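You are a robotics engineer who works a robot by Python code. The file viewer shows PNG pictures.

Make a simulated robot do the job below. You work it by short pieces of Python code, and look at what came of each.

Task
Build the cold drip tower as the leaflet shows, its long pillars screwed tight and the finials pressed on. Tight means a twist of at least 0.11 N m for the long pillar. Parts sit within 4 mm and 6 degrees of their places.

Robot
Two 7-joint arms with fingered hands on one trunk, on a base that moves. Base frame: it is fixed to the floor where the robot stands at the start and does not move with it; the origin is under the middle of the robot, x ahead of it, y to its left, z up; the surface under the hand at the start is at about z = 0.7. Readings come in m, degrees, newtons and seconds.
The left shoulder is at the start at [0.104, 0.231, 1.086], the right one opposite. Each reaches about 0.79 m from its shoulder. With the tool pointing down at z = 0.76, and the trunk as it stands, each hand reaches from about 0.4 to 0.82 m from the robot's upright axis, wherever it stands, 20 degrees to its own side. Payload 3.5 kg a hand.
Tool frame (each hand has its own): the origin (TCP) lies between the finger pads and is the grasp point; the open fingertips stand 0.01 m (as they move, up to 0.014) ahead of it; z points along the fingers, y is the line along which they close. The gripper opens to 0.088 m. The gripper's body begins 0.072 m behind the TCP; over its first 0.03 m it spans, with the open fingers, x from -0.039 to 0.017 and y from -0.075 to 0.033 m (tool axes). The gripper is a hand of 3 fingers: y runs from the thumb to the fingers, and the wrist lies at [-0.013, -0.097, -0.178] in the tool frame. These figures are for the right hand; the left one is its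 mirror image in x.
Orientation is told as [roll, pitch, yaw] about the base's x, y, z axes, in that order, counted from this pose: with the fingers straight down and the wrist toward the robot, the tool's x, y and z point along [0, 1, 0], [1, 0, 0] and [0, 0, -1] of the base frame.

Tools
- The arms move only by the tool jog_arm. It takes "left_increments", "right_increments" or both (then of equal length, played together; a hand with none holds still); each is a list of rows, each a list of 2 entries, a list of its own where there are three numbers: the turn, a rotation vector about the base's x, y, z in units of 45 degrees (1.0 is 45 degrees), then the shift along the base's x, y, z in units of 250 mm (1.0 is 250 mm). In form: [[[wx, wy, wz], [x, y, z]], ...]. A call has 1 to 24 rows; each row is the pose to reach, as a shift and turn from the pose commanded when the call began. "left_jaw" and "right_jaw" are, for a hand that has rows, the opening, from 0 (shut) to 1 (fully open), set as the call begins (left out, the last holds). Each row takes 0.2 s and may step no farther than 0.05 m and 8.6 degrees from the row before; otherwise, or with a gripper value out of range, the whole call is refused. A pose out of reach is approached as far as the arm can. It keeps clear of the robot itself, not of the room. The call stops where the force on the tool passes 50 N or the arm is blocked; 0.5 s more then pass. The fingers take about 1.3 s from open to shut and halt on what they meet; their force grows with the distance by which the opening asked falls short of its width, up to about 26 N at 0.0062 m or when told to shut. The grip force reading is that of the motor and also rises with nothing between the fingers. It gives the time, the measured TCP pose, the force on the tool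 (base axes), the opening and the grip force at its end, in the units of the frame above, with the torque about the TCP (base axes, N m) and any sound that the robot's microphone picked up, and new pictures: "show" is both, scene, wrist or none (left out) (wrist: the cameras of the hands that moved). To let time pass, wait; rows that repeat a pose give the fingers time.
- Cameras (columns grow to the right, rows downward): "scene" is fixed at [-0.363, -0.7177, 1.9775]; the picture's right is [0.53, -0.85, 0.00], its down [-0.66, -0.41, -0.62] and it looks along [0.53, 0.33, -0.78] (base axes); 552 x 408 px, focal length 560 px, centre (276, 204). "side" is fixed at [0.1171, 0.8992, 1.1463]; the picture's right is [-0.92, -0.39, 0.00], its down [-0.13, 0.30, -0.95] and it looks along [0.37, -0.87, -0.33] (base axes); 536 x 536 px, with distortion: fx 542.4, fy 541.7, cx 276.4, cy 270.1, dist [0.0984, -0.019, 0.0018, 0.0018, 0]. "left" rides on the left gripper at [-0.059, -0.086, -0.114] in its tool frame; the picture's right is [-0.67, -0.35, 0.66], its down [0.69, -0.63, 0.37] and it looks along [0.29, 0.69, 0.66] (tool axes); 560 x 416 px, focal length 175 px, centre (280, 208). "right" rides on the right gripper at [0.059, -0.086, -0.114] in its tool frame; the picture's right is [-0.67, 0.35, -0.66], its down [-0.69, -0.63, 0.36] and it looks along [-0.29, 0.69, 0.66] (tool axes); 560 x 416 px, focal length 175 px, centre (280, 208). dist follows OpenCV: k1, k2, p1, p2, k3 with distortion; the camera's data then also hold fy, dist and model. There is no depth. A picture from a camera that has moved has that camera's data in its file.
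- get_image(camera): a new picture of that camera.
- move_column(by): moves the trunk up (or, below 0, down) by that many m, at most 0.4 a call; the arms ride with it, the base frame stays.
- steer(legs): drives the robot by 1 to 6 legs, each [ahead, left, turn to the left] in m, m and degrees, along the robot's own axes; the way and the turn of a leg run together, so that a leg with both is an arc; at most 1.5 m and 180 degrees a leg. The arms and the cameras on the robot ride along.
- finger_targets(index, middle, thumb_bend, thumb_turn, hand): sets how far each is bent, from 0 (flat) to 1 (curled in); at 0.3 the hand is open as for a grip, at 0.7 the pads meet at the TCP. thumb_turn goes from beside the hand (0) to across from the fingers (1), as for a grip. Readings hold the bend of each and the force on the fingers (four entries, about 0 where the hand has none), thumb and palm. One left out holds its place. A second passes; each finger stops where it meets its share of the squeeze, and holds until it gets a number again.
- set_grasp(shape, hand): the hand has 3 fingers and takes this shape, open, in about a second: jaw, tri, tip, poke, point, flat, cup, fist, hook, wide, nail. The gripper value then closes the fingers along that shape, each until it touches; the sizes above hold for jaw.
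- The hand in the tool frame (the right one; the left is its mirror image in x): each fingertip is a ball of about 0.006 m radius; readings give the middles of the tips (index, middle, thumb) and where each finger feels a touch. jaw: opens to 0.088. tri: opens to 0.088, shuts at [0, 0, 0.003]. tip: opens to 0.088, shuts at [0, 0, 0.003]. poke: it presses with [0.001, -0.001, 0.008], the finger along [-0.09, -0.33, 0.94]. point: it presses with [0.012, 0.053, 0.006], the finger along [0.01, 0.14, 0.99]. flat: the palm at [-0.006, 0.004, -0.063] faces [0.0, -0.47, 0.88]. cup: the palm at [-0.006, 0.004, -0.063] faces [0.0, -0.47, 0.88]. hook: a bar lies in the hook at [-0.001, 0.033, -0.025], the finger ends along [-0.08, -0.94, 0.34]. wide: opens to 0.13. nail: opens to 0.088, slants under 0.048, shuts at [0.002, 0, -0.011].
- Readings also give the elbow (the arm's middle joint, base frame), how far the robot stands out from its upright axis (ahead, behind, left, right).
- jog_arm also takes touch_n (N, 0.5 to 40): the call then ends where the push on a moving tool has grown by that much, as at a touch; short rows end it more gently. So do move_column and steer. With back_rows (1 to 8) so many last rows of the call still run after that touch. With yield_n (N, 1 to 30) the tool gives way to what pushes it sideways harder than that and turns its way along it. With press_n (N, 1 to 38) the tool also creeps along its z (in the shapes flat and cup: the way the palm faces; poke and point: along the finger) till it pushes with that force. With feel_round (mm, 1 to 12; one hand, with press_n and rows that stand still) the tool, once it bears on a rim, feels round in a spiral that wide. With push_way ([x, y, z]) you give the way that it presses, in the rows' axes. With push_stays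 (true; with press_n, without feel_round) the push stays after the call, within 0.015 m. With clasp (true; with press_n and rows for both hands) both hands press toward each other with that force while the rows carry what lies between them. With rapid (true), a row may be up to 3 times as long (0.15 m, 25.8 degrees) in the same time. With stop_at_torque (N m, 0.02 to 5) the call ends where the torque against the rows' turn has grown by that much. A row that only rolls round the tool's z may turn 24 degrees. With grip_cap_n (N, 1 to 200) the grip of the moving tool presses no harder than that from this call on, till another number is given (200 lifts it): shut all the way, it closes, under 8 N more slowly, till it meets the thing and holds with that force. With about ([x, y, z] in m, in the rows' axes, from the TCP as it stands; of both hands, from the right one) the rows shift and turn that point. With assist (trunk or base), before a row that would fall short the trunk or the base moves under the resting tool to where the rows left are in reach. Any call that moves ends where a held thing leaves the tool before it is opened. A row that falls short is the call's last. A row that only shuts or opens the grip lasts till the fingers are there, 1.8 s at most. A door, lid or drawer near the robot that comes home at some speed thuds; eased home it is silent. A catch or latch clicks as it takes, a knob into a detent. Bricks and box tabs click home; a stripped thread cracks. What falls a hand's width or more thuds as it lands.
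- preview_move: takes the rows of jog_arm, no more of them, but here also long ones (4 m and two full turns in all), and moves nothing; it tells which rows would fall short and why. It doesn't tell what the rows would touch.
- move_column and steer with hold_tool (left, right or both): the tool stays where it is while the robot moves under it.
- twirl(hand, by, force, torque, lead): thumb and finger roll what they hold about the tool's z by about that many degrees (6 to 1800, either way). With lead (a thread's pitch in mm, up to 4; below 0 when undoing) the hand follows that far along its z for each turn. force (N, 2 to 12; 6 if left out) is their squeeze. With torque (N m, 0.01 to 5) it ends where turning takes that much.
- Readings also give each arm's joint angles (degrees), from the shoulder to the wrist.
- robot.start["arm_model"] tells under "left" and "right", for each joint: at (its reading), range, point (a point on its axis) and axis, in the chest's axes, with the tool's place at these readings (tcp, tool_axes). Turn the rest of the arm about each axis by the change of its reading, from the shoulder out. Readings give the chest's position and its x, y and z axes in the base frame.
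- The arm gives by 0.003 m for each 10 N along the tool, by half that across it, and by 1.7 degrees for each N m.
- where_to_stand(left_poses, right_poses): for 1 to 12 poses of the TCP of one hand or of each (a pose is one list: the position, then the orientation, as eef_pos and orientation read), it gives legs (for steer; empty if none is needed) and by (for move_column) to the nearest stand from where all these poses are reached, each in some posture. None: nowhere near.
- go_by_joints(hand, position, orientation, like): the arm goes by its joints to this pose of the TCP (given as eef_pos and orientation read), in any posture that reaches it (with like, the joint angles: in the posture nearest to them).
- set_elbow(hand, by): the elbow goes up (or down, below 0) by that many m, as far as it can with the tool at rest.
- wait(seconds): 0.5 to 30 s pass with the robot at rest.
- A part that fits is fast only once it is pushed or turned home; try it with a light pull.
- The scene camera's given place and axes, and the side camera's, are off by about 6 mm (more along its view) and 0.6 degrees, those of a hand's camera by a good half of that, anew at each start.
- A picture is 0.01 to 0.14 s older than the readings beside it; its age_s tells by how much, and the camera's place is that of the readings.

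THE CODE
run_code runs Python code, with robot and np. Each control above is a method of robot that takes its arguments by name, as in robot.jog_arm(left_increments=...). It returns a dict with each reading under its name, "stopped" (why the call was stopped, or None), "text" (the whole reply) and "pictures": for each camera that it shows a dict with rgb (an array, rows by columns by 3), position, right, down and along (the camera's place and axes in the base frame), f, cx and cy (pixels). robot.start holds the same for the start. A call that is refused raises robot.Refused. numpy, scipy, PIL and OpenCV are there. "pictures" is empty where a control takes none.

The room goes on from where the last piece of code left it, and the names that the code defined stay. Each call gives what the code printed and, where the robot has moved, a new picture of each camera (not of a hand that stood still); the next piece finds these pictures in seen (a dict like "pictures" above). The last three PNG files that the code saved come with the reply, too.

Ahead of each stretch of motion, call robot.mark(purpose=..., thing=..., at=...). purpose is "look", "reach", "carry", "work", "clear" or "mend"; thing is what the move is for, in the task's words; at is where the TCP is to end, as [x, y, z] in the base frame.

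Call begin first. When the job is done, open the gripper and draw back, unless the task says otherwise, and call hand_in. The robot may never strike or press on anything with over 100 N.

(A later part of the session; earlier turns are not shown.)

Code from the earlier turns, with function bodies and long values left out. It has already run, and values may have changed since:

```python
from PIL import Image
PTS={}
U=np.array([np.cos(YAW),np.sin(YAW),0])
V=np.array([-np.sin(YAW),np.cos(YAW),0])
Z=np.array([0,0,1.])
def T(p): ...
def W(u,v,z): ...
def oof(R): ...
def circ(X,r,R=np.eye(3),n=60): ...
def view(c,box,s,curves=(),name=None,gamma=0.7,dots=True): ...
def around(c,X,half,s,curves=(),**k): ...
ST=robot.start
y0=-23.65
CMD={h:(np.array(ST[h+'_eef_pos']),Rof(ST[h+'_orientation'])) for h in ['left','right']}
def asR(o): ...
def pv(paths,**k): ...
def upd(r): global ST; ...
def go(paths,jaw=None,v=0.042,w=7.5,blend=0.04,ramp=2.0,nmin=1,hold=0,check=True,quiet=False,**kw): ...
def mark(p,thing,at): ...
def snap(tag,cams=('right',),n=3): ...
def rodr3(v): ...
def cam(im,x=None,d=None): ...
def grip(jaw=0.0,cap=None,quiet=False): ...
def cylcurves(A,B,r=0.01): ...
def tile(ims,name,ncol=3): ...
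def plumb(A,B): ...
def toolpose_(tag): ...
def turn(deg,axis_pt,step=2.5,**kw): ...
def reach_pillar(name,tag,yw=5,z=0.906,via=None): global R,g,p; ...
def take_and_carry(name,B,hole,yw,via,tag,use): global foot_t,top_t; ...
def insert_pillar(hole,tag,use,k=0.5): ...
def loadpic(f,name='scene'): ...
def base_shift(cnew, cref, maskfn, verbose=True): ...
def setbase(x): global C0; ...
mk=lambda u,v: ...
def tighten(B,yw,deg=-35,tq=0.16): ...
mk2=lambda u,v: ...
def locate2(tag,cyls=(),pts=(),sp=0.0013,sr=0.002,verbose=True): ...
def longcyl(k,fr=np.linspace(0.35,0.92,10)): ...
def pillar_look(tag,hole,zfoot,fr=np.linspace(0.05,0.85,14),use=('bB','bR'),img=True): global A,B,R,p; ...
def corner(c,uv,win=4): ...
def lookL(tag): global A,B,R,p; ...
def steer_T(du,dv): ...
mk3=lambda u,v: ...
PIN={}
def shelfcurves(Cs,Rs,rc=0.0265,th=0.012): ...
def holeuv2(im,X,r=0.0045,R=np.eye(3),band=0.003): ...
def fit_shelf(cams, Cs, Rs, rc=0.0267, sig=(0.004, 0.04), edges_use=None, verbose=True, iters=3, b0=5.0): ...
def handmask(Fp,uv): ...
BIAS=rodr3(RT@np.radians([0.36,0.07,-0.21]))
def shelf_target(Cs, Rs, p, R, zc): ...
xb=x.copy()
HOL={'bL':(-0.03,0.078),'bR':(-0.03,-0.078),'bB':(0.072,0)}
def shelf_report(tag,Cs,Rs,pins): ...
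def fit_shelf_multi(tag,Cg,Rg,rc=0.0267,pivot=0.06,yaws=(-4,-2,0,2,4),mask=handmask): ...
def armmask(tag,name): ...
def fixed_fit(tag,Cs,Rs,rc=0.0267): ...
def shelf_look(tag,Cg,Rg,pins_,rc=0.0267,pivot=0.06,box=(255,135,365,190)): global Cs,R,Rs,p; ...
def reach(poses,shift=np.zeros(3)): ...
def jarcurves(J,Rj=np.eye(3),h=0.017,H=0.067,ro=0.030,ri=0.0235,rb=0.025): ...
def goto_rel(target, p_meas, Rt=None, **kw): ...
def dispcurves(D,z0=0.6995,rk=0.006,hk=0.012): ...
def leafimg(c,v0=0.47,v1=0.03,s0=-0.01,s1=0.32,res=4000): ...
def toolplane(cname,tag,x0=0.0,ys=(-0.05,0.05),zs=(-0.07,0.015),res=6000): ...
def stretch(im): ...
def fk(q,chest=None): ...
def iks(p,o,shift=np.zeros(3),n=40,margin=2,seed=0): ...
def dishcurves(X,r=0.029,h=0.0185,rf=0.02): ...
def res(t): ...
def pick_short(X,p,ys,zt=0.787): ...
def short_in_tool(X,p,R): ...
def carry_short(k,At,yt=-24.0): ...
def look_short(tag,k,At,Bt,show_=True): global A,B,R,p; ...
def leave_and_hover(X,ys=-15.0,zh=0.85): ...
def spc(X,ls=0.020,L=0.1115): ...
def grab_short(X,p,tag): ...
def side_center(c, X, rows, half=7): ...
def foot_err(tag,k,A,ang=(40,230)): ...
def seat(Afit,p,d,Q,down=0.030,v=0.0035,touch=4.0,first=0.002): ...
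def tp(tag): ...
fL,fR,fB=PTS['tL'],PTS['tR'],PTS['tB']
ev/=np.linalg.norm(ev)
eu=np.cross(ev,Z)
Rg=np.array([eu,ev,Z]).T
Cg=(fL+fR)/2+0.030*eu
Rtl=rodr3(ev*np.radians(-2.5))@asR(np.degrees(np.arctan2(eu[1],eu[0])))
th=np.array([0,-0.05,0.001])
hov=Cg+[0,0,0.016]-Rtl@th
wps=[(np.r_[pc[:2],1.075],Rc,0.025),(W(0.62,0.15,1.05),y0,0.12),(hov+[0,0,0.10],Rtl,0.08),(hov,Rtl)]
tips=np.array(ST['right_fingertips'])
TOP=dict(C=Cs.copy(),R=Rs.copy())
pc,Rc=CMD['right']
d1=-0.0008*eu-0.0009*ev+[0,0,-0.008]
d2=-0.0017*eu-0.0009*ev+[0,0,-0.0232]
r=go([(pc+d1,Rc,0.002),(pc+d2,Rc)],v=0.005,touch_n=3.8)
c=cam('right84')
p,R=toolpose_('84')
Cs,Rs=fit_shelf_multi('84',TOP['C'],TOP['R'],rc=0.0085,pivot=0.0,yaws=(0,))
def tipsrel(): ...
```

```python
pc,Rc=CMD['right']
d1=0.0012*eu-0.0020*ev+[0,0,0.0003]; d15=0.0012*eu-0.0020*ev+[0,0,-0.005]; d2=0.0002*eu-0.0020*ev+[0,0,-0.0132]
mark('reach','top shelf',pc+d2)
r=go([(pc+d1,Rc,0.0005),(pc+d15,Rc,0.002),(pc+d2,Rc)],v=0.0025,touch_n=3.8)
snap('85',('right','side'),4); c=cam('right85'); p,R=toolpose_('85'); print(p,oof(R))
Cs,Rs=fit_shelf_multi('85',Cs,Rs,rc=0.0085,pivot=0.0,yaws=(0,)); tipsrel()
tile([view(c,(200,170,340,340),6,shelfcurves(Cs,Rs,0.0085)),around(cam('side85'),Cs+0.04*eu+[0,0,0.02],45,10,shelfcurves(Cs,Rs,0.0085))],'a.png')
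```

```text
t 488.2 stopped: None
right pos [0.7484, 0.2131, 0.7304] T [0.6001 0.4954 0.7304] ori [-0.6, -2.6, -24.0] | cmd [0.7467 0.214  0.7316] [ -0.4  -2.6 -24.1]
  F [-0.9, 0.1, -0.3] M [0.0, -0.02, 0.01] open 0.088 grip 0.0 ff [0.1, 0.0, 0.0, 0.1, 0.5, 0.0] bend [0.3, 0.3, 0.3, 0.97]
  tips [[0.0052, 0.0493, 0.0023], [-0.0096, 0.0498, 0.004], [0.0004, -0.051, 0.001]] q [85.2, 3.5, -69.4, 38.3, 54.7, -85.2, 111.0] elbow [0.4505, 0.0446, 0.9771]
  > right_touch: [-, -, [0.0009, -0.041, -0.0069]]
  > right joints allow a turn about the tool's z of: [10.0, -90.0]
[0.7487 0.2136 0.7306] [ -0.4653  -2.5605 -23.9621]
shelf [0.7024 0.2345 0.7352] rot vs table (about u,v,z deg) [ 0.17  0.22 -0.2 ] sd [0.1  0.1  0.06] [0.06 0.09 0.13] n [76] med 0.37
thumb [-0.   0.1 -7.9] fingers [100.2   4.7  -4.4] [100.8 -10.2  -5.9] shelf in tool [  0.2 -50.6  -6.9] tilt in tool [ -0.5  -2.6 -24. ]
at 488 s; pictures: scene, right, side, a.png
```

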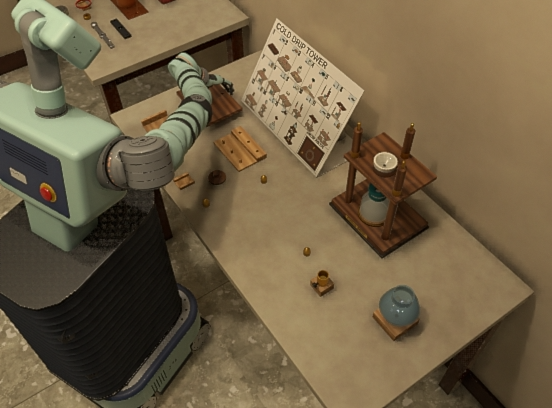

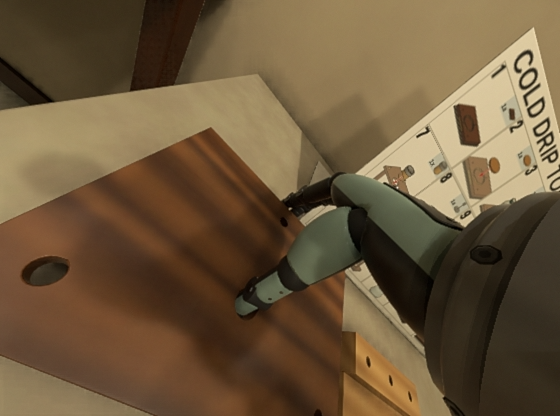

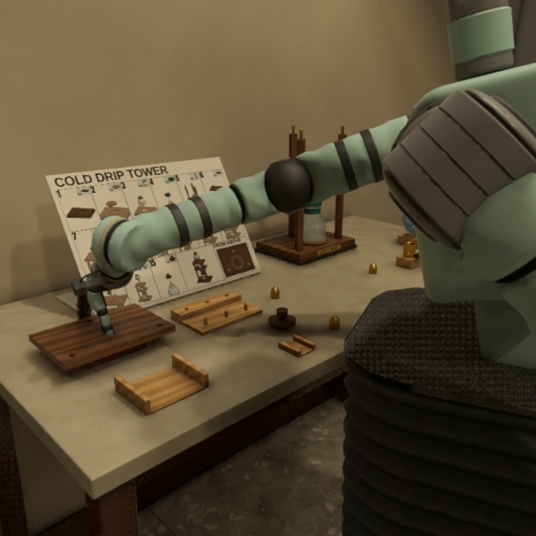

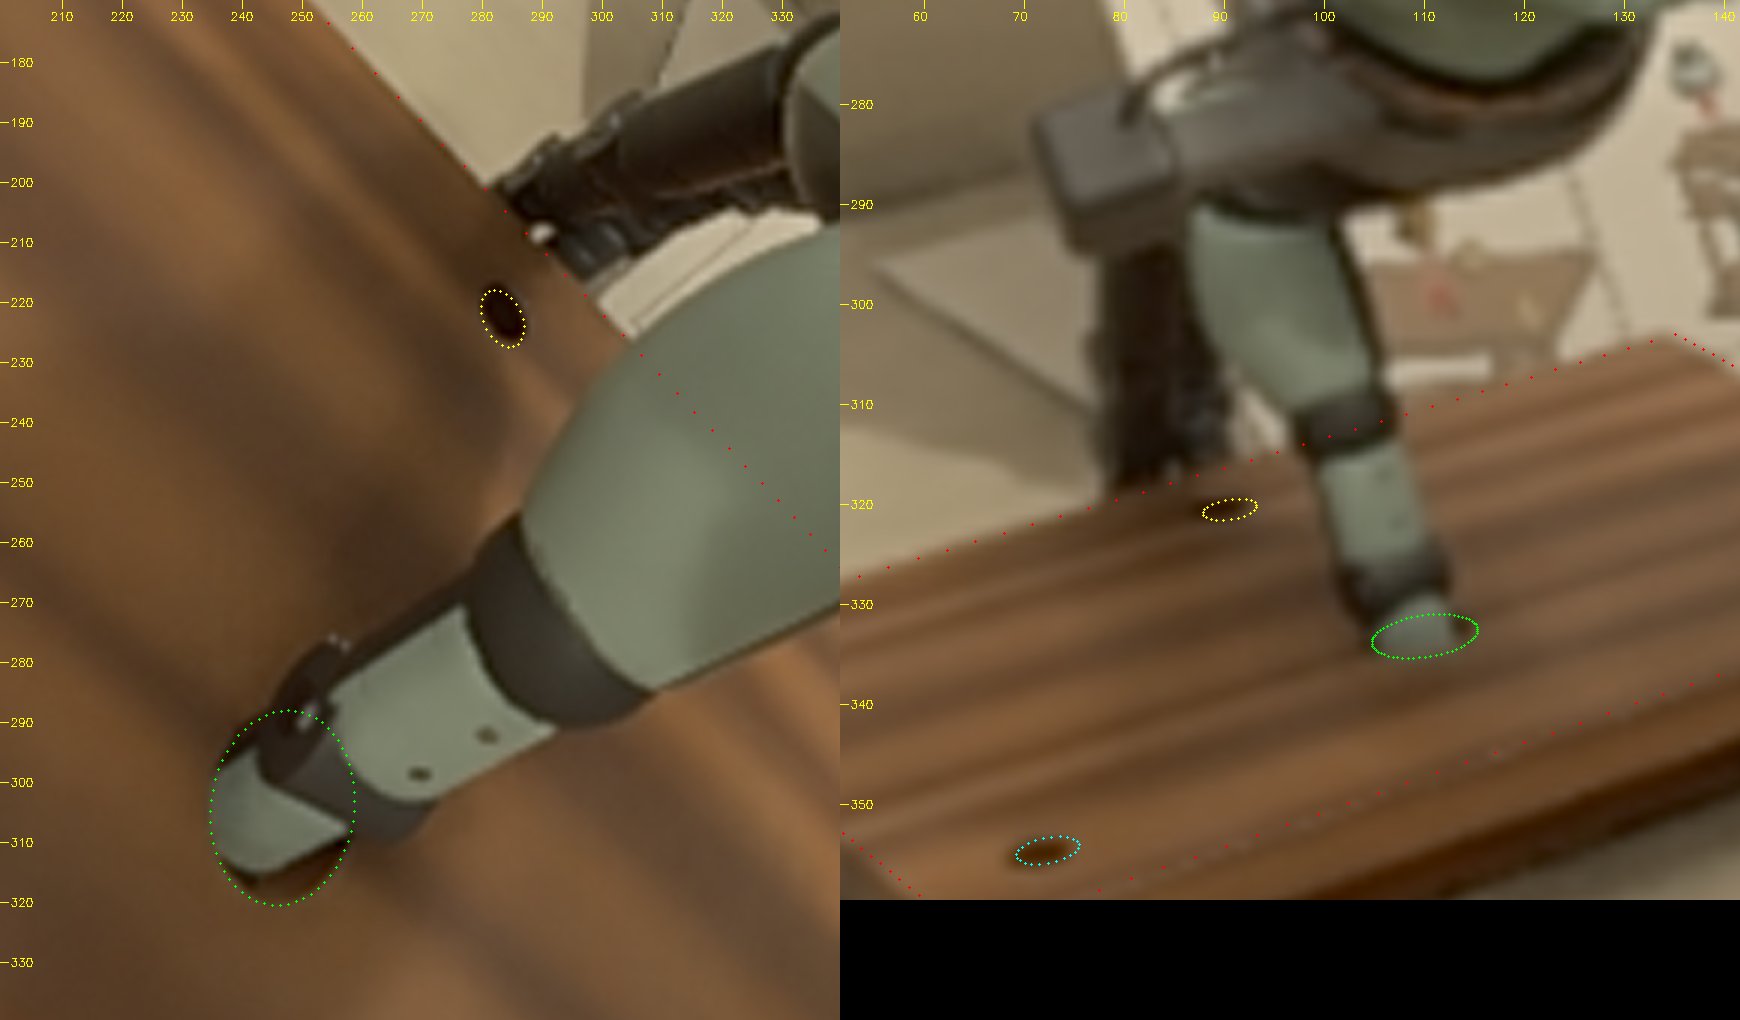

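```python
pc,Rc=CMD['right']
r=go([(pc-[0,0,0.0005],Rc)],jaw=0.0,hold=6,grip_cap_n=14)
snap('86',('right','side'),4); c=cam('right86'); p,R=toolpose_('86'); print(p,oof(R))
Cs,Rs=fit_shelf_multi('86',Cs,Rs,rc=0.0085,pivot=0.0,yaws=(0,)); tipsrel()
tile([view(c,(200,170,340,340),6,shelfcurves(Cs,Rs,0.0085)),around(cam('side86'),Cs+0.04*eu+[0,0,0.02],45,10,shelfcurves(Cs,Rs,0.0085))],'a.png')
```

```text
t 489.9 stopped: None
right pos [0.7486, 0.2136, 0.7317] T [0.6    0.496  0.7317] ori [-0.5, -2.5, -24.0] | cmd [0.7467 0.214  0.7311] [ -0.4  -2.6 -24.1]
  F [-0.1, 0.0, 0.3] M [0.03, 0.02, 0.0] open 0.0754 grip 13.7 ff [11.4, 5.3, 0.1, 0.1, 16.8, 0.0] bend [0.37, 0.36, 0.34, 0.98]
  tips [[0.005, 0.0416, 0.0032], [-0.0091, 0.0429, 0.0025], [-0.0001, -0.0477, 0.002]] q [85.2, 3.3, -69.4, 37.9, 54.7, -84.9, 110.8] elbow [0.4518, 0.043, 0.9752]
  > left_mean force: [0.03, 0.12, -0.08]
  > right_mean force: [0.18, 0.05, 0.35]
  > right_touch: [[0.0055, 0.0385, -0.0021], [-0.0091, 0.0387, 0.0027], [0.0008, -0.0426, -0.0084]]
  > right joints allow a turn about the tool's z of: [10.0, -90.0]
[0.7488 0.2141 0.7309] [ -0.3931  -2.4738 -23.9696]
shelf [0.7021 0.2349 0.7361] rot vs table (about u,v,z deg) [ 0.1   0.17 -0.15] sd [0.12 0.1  0.06] [0.06 0.1  0.13] n [74] med 0.32
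thumb [ 3.7 -0.2 -9.2] fingers [93.   4.7 -6.3] [94.2 -9.4 -5.5] shelf in tool [ -0.  -50.9  -7.4] tilt in tool [ -0.4  -2.5 -24. ]
at 490 s; pictures: scene, right, side, a.png
```

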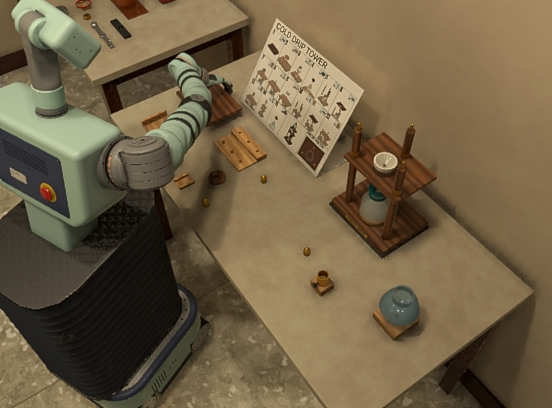

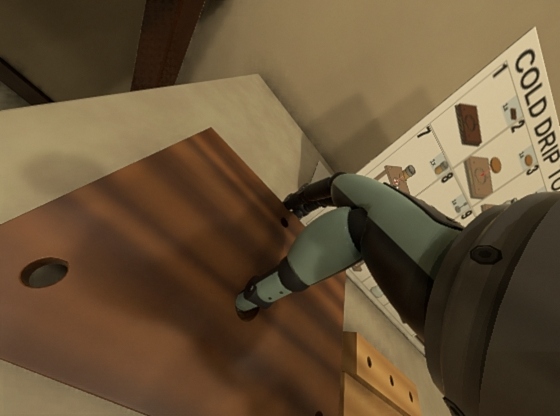

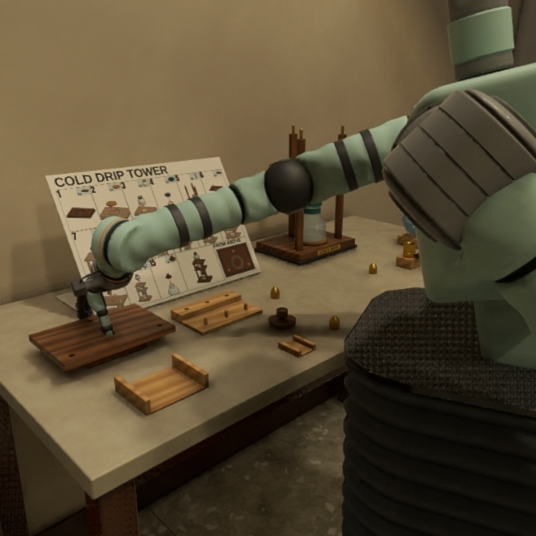

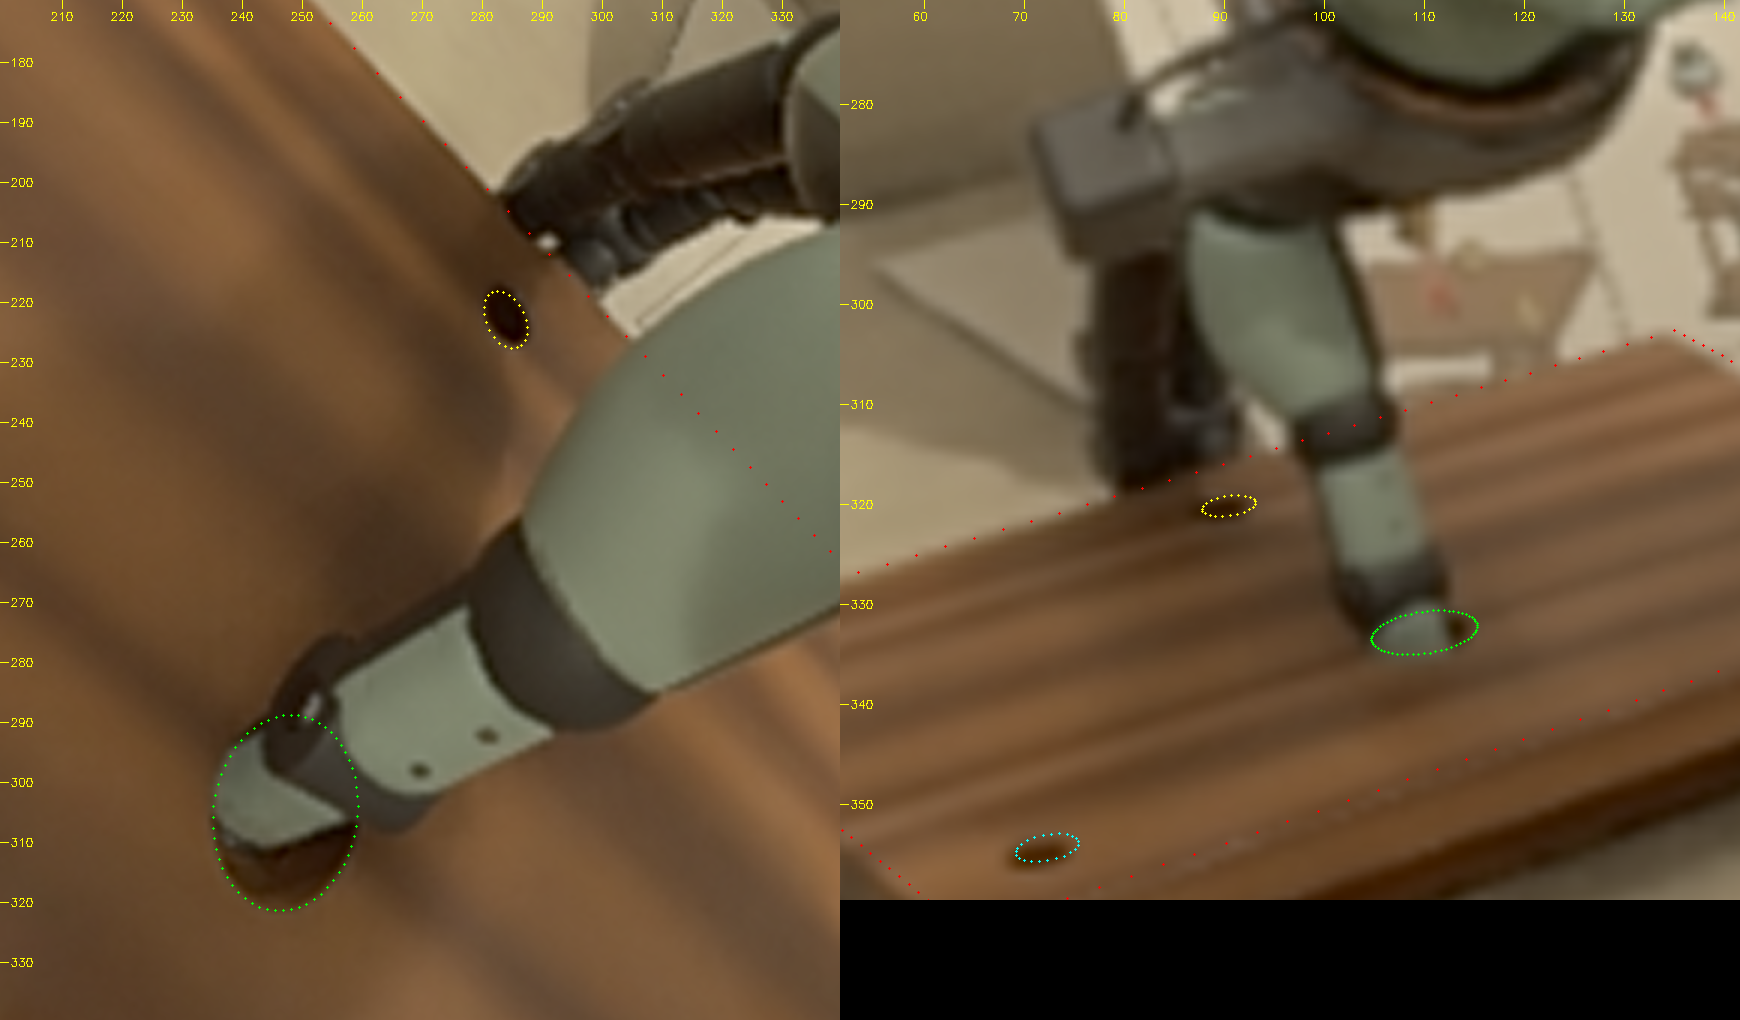

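```python
pc,Rc=CMD['right']
mark('carry','top shelf',pc+[0,0,0.015])
r=go([(pc+[0,0,0.015],Rc)],v=0.006)
for tag in ('87','88'):
    snap(tag,('right','side'),3); c=cam('right'+tag); p0=p; p,R=toolpose_(tag)
    Cs,Rs=fit_shelf_multi(tag,Cs+(p-p0),Rs,rc=0.0085,pivot=0.0,yaws=(0,)); tipsrel()
    if tag=='87':
        r=upd(robot.wait(seconds=2.0)); print(r['right_mean force'],r['right_finger forces'],r['right_touch'],r['right_bend'],r['right_opening'])
tile([view(c,(200,170,340,340),6,shelfcurves(Cs,Rs,0.0085)),around(cam('side88'),Cs+0.02*eu+[0,0,0.02],80,6,shelfcurves(Cs,Rs,0.0085))],'a.png')
```

```text
t 491.1 stopped: None
right pos [0.75, 0.2115, 0.7452] T [0.6022 0.4946 0.7452] ori [-0.6, -2.7, -24.0] | cmd [0.7467 0.214  0.7461] [ -0.4  -2.6 -24.1]
  F [-0.7, 0.6, -1.9] M [-0.05, -0.01, 0.02] open 0.0754 grip 13.8 ff [11.0, 5.6, 0.0, 0.0, 16.3, 0.1] bend [0.37, 0.36, 0.34, 0.98]
  tips [[0.005, 0.0416, 0.0032], [-0.0091, 0.0429, 0.0025], [-0.0001, -0.0477, 0.002]] q [85.5, 5.2, -68.1, 41.9, 55.6, -88.5, 112.1] elbow [0.456, 0.037, 0.9794]
  > right_touch: [[0.0058, 0.0395, -0.001], [-0.0097, 0.0394, 0.0031], [0.0011, -0.0422, -0.0069]]
  > right joints allow a turn about the tool's z of: [10.0, -90.0]
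shelf [0.703  0.2332 0.7485] rot vs table (about u,v,z deg) [ 0.06 -0.42 -0.1 ] sd [0.09 0.09 0.05] [0.07 0.07 0.1 ] n [73] med 0.27
thumb [ 3.4 -0.1 -8.4] fingers [92.7  4.7 -6.2] [93.9 -9.4 -5.3] shelf in tool [ -0.1 -50.7  -6.6] tilt in tool [ -0.5  -2.7 -23.9]
[0.06, -0.04, -2.22] [10.6, 5.5, 0.0, 0.0, 15.6, 0.0] [[0.0045, 0.0397, -0.0014], [-0.0098, 0.0389, 0.0034], [0.0005, -0.0421, -0.0068]] [0.37, 0.36, 0.34, 0.97] 0.0755
shelf [0.7027 0.2342 0.7488] rot vs table (about u,v,z deg) [ 0.57 -0.51 -0.75] sd [0.09 0.09 0.06] [0.08 0.07 0.1 ] n [73] med 0.29
thumb [ 3.6  0.8 -8.5] fingers [92.8  5.  -6.3] [95.2 -9.6 -6.1] shelf in tool [  0.6 -50.9  -6.5] tilt in tool [ -0.4  -2.7 -23.9]
at 493 s; pictures: scene, right, side, a.png
```

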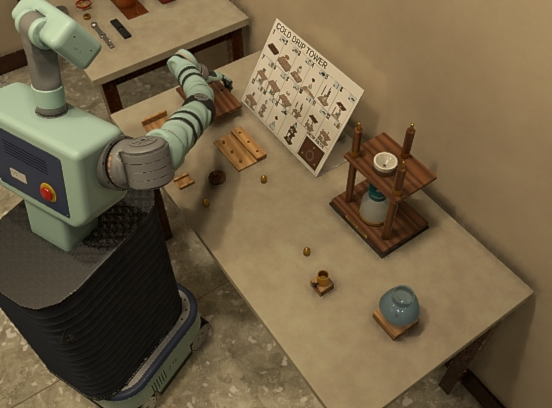

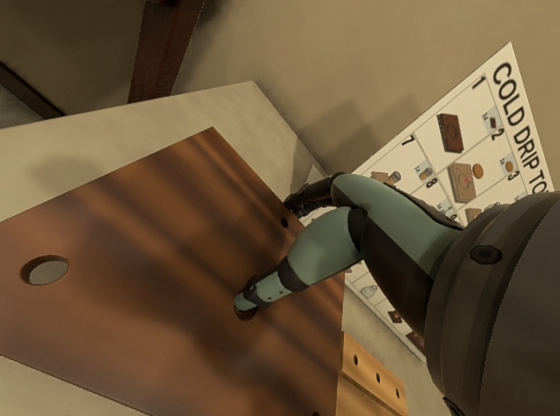

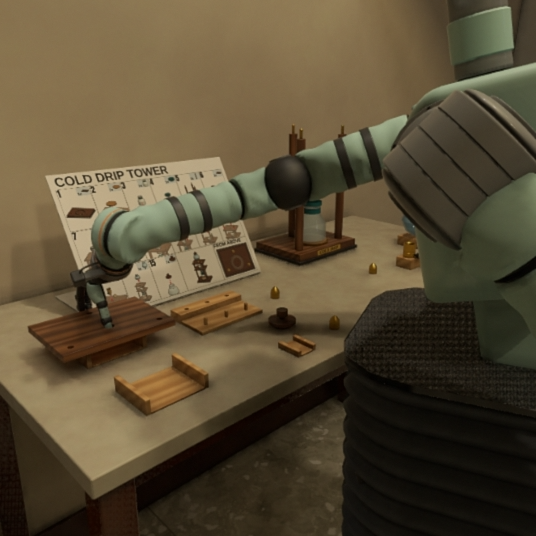

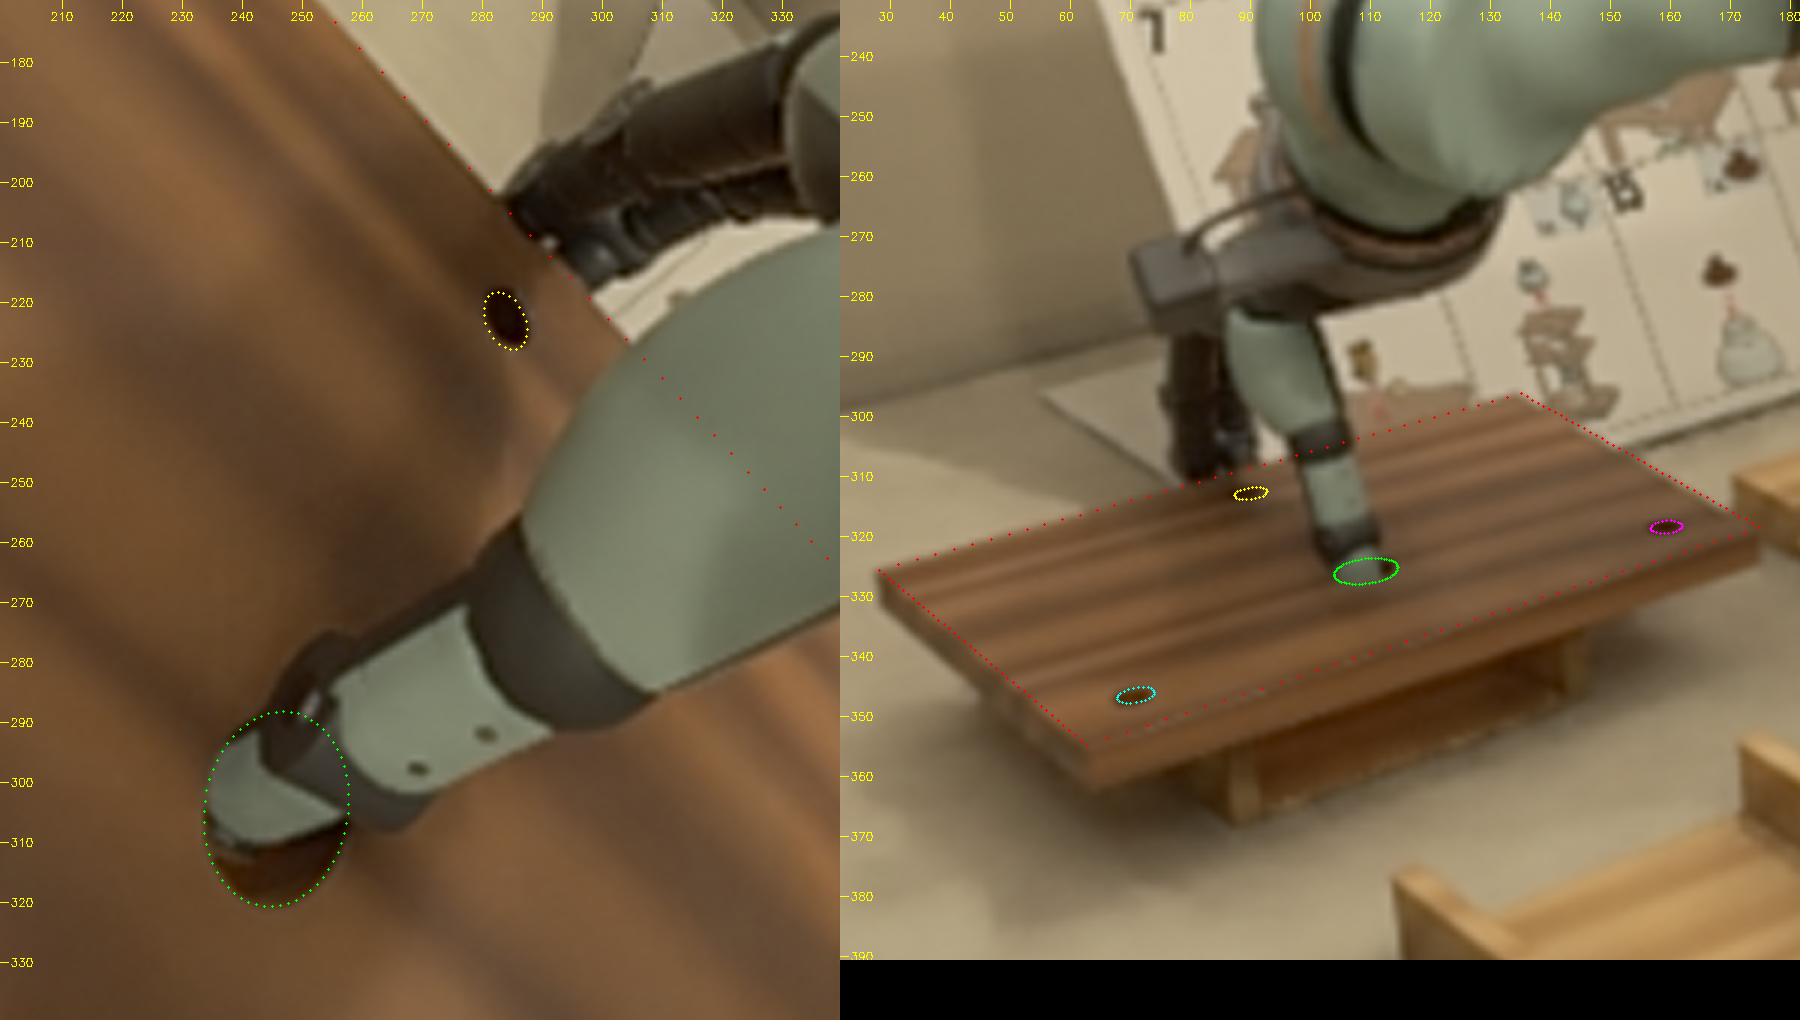

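```python
snap('88',('scene','side'),8)
PIN2={k:np.r_[PIN[k][:2],1.030] for k in PIN}
ims=[]
for k in PIN2:
    X=PIN2[k]; cv=[X[None],circ(X-[0,0,0.022],0.01),circ(X,0.0035)]
    ims.append(np.vstack([around(cam('scene88'),X-[0,0,0.012],12,22,cv),around(cam('side88'),X-[0,0,0.012],12,22,cv)]))
    print(k,'side offset',round(side_center(cam('side88'),X,[-0.002,-0.005,-0.008,-0.011],half=4)*1e3,2))
Image.fromarray(np.hstack(ims)).save('a.png')
print(HOL,BIAS,xb)
```

```text
bL side offset 0.12
bR side offset -0.45
bB side offset 0.13
{'bL': (-0.03, 0.078), 'bR': (-0.03, -0.078), 'bB': (0.072, 0)} [[ 1.      0.0037 -0.0014]
 [-0.0037  1.     -0.0062]
 [ 0.0014  0.0062  1.    ]] [0.0009 0.0001 0.0072]
at 493 s; pictures: a.png
```

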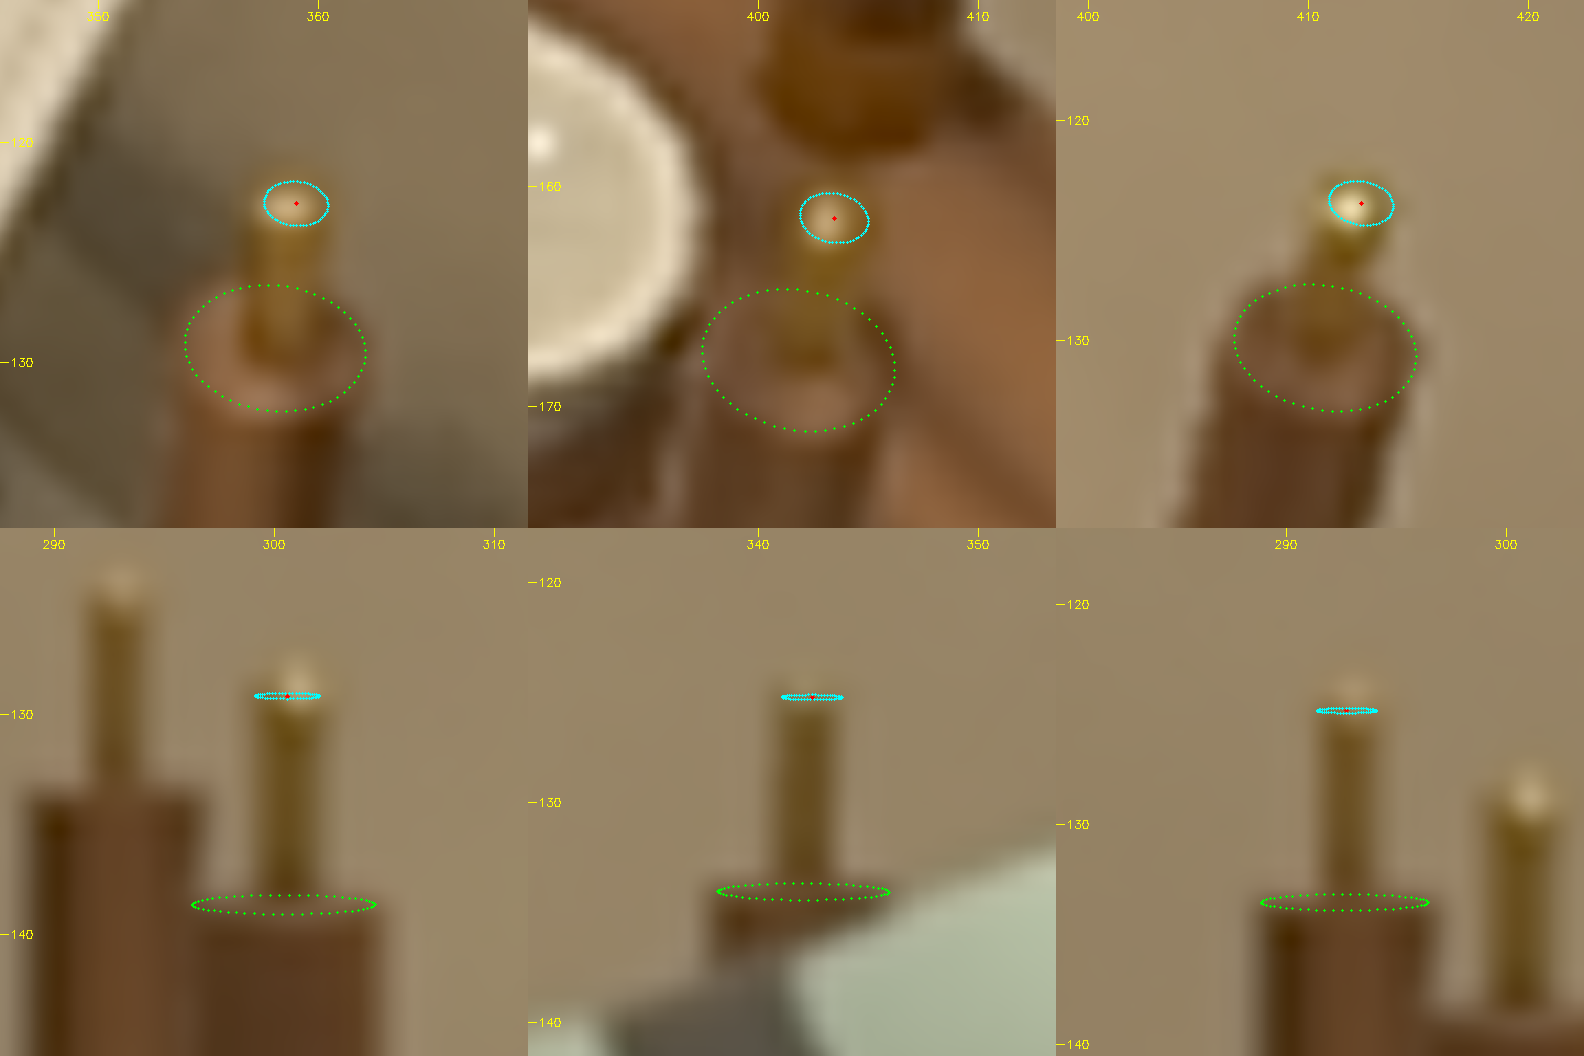

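```python
pn,Q,Ct,Rw=shelf_target(Cs,Rs,p,R,1.050); Rn=Q@CMD['right'][1]; print(pn,oof(Rn),Ct)
pc,Rc=CMD['right']
wps=[(np.r_[(pc-0.015*U)[:2],0.93],Rc,0.12),(W(0.62,0.22,1.085),Rn,0.15),(pn+[0,0,0.035],Rn,0.03),(pn,Rn)]
pv({'right':wps+[(pn-[0,0,0.035],Rn)]},v=0.04)
mark('carry','top shelf',pn-[0,0,0.03])
r=go(wps,v=0.04)
Cs,Rs=Ct.copy(),BIAS@Rw
o=shelf_look('89',Cs,Rs,PIN2,rc=0.0085,pivot=0.0,box=(255,95,365,150)); tipsrel()
```

```text
[ 0.626  -0.4646  1.0454] [ -0.6156  -2.0147 -23.1357] [ 0.5792 -0.4441  1.05  ]
24 rows: every row is in reach
right fingertips at the last pose, as now bent (base frame): [[0.669, -0.477, 1.008], [0.664, -0.491, 1.009], [0.584, -0.446, 1.006]]
t 499.1 stopped: None
right pos [0.6282, -0.4636, 1.0468] T [ 0.7614 -0.1727  1.0468] ori [-0.4, -2.1, -22.9] | cmd [ 0.626  -0.4646  1.0454] [ -0.6  -2.  -23.1]
  F [-0.5, -0.5, -2.0] M [-0.04, -0.03, 0.04] open 0.0747 grip 14.2 ff [8.6, 5.4, 0.0, 0.0, 13.5, 0.0] bend [0.38, 0.37, 0.34, 0.98]
  tips [[0.0043, 0.0402, 0.0031], [-0.0097, 0.0418, 0.003], [0.0005, -0.0484, 0.002]] q [56.3, 78.2, 8.3, 58.1, 87.0, -105.1, 32.8] elbow [0.3145, -0.3147, 1.0692]
  > right_touch: [[0.0052, 0.0393, 0.0001], [-0.0105, 0.0383, 0.0032], [0.001, -0.0426, -0.0055]]
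  > right joints allow a turn about the tool's z of: [90.0, -30.0]
shelf [ 0.5822 -0.4433  1.0495] rot vs table (about u,v,z deg) [ 0.49 -0.46  0.29] sd [0.1  0.1  0.06] [0.07 0.07 0.12] n [79] med 0.44
in tool [ 0.0005 -0.0514 -0.0053] off [ 0.003   0.0008 -0.0005]
bL: model-pin [ 3.1  0.9 20. ]
bR: model-pin [ 3.   0.8 18.6] scene blob-pin [3.2 1.6]
bB: model-pin [ 2.5  0.7 20.1] scene blob-pin [2.9 0.9]
thumb [ 3.2 -0.1 -7.2] fingers [91.8  4.4 -5.8] [93.5 -9.6 -5.5] shelf in tool [  0.5 -51.4  -5.3] tilt in tool [ -0.3  -2.1 -22.9]
at 499 s; pictures: scene, right, side, a.png
```

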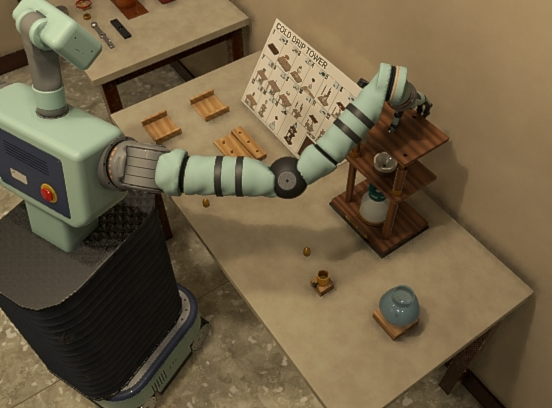

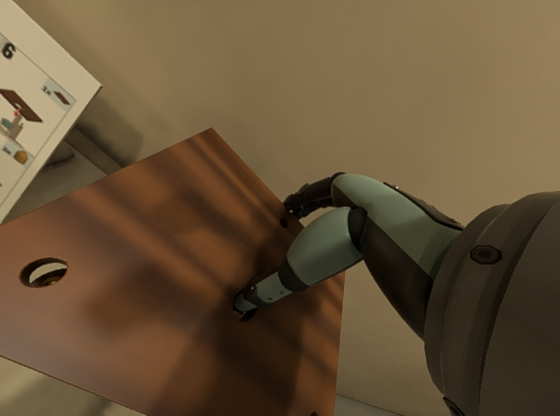

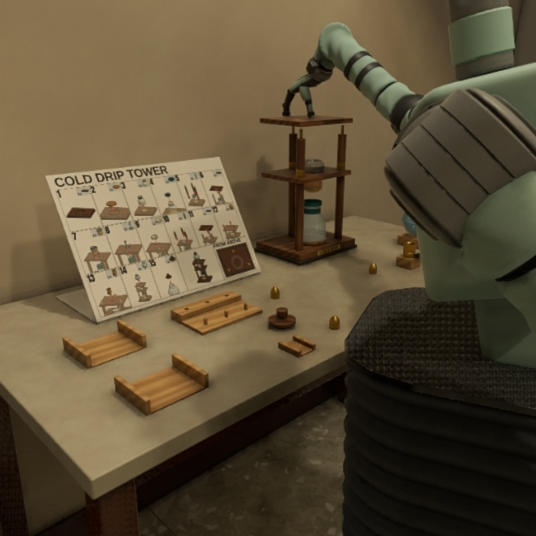

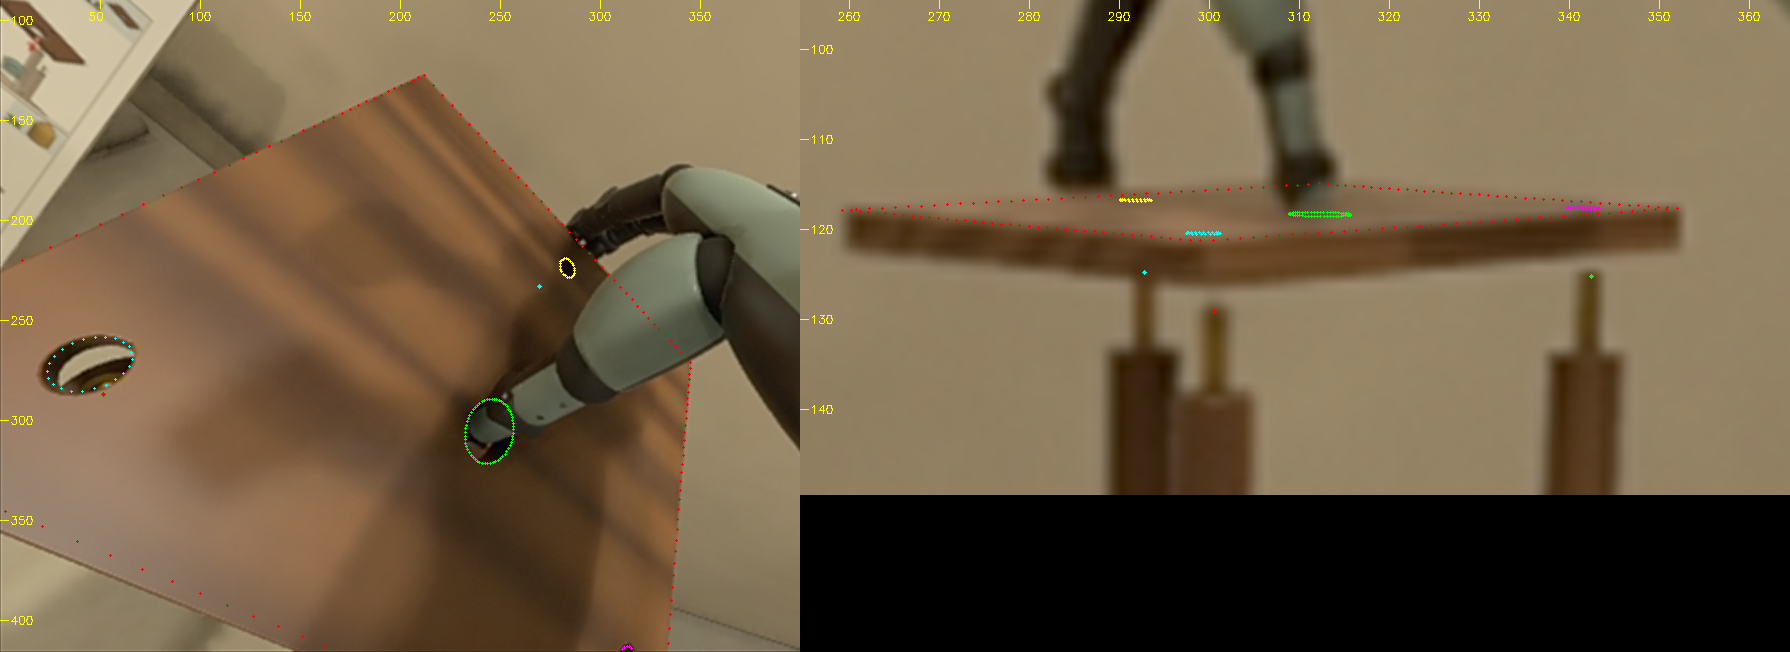

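```python
pc,Rc=CMD['right']
Q=rodr3(V*np.radians(0.35))
d=np.array([-0.0021,-0.0008,0])
mark('carry','top shelf',pc+d-[0,0,0.03])
r=go([(pc+d-[0,0,0.003],Q@Rc,0.001),(pc+d-[0,0,0.011],Q@Rc)],v=0.003,touch_n=3.8)
o=shelf_look('90',Cs+d-[0,0,0.011],Rs,PIN2,rc=0.0085,pivot=0.0,box=(255,95,365,150)); tipsrel()
```

```text
t 500.6 stopped: None
right pos [0.626, -0.4647, 1.0345] T [ 0.7598 -0.1746  1.0345] ori [-0.4, -2.1, -22.9] | cmd [ 0.6239 -0.4654  1.0344] [ -0.6  -1.7 -23.1]
  F [-0.2, -0.2, -1.9] M [-0.03, -0.07, 0.0] open 0.0747 grip 14.4 ff [8.7, 5.9, 0.1, 0.0, 13.7, 0.0] bend [0.38, 0.37, 0.34, 0.98]
  tips [[0.005, 0.0415, 0.003], [-0.0092, 0.0417, 0.0027], [0.0005, -0.0484, 0.002]] q [52.5, 78.0, 10.0, 59.8, 87.2, -103.6, 32.7] elbow [0.3071, -0.3221, 1.0625]
  > right_touch: [[0.0052, 0.0391, -0.0005], [-0.0089, 0.0389, 0.0031], [-0.0004, -0.0424, -0.0057]]
  > right joints allow a turn about the tool's z of: [90.0, -40.0]
shelf [ 0.5791 -0.4446  1.0375] rot vs table (about u,v,z deg) [ 0.7  -0.46  0.74] sd [0.08 0.09 0.06] [0.07 0.06 0.1 ] n [79] med 0.31
in tool [ 0.0002 -0.0514 -0.0053] off [-0.001  -0.0005 -0.0011]
bL: model-pin [-0.6 -0.3  8.2]
bR: model-pin [ 0.4 -0.9  6.3] scene blob-pin [ 0.9 -0.9]
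bB: model-pin [-0.4  0.   8. ] scene blob-pin [ 0.1 -0.4]
thumb [ 3.2  0.2 -7.2] fingers [93.1  4.8 -5.7] [93.3 -9.4 -5.1] shelf in tool [  0.2 -51.4  -5.3] tilt in tool [ -0.4  -2.1 -22.9]
at 501 s; pictures: scene, right, side, a.png
```

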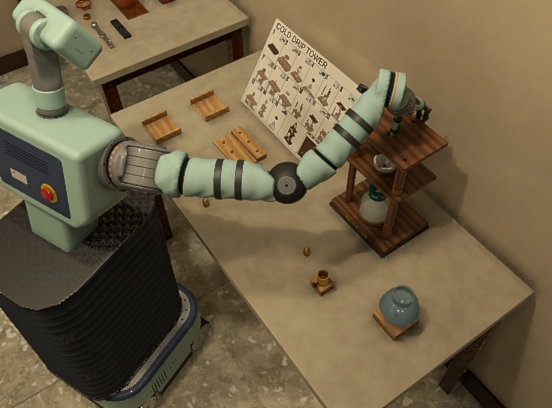

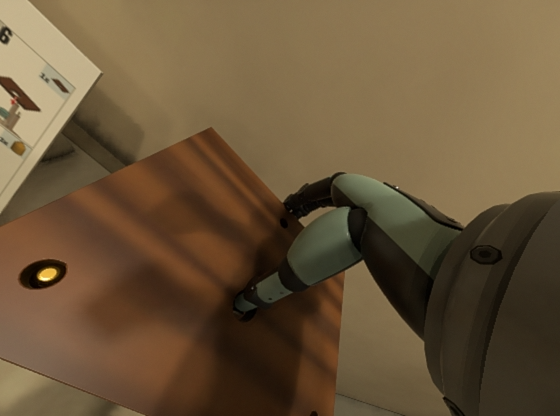

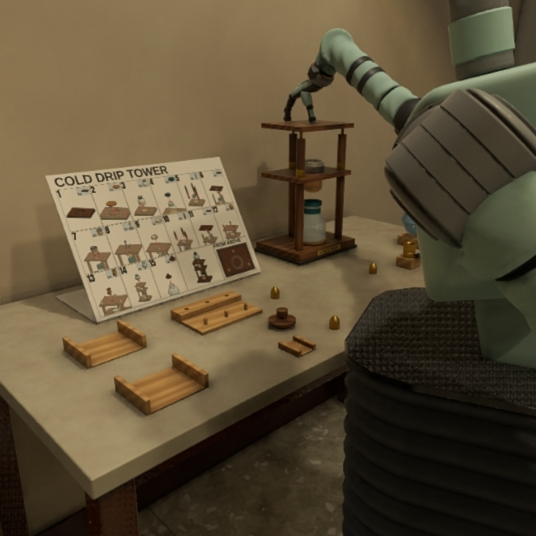

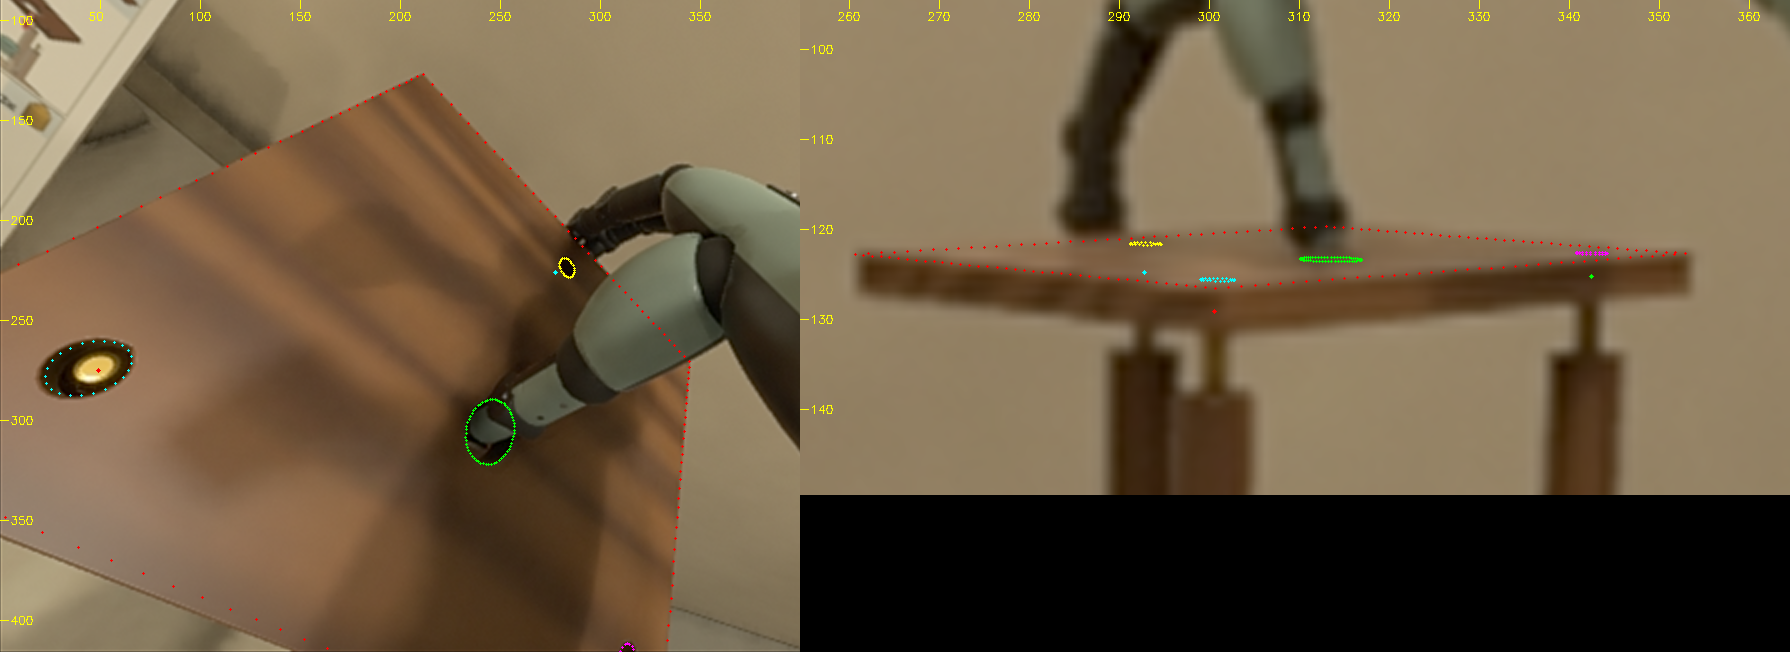

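```python
pc,Rc=CMD['right']
mark('carry','top shelf',pc-[0,0,0.018])
r=go([(pc+[0.0003,0.0003,-0.022],Rc)],v=0.003,touch_n=5.0)
o=shelf_look('91',np.r_[Cs[:2],1.0375-(1.0345-r['right_eef_pos'][2])],Rs,PIN2,rc=0.0085,pivot=0.0,box=(255,100,365,155)); tipsrel()
```

```text
t 503.2 stopped: stopped in row 10 (right hand): the force on the tool changed by as much as was asked; the commanded pose now lies on the row's line, as far along as the tool got
right pos [0.6261, -0.4662, 1.0159] T [ 0.7605 -0.1759  1.0159] ori [-0.4, -1.9, -23.0] | cmd [ 0.6261 -0.4662  1.0159] [ -0.4  -1.9 -23. ]
  F [0.8, 0.5, 1.0] M [-0.01, 0.02, -0.04] open 0.0747 grip 14.1 ff [8.9, 5.8, 0.0, 0.1, 14.5, 0.1] bend [0.38, 0.37, 0.34, 0.98]
  tips [[0.005, 0.0415, 0.003], [-0.0092, 0.0417, 0.0027], [0.0005, -0.0484, 0.002]] q [49.3, 77.1, 11.0, 60.9, 86.4, -101.3, 32.3] elbow [0.306, -0.3201, 1.0509]
  > right_touch: [[0.0045, 0.0387, 0.0001], [-0.0094, 0.0395, 0.0022], [0.0001, -0.0421, -0.0064]]
  > right joints allow a turn about the tool's z of: [90.0, -40.0]
  > stopped in row 10 (right hand): the force on the tool changed by as much as was asked; the commanded pose now lies on the row's line, as far along as the tool got
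shelf [ 0.5791 -0.4457  1.0198] rot vs table (about u,v,z deg) [0.18 0.28 0.79] sd [0.09 0.09 0.06] [0.08 0.07 0.1 ] n [73] med 0.33
in tool [-0.0001 -0.0511 -0.006 ] off [-0.     -0.0012  0.0009]
bL: model-pin [-0.8 -1.5 -9.8]
bR: model-pin [  0.4  -2.2 -10.3] scene blob-pin [ 2.1 -1.5]
bB: model-pin [ -0.4  -1.1 -10.6] scene blob-pin [3.6 0.1]
thumb [ 3.   0.5 -7.9] fingers [92.9  4.8 -5.6] [93.1 -9.4 -5.1] shelf in tool [ -0.1 -51.1  -6. ] tilt in tool [ -0.4  -1.9 -23. ]
at 503 s; pictures: scene, right, side, a.png
```

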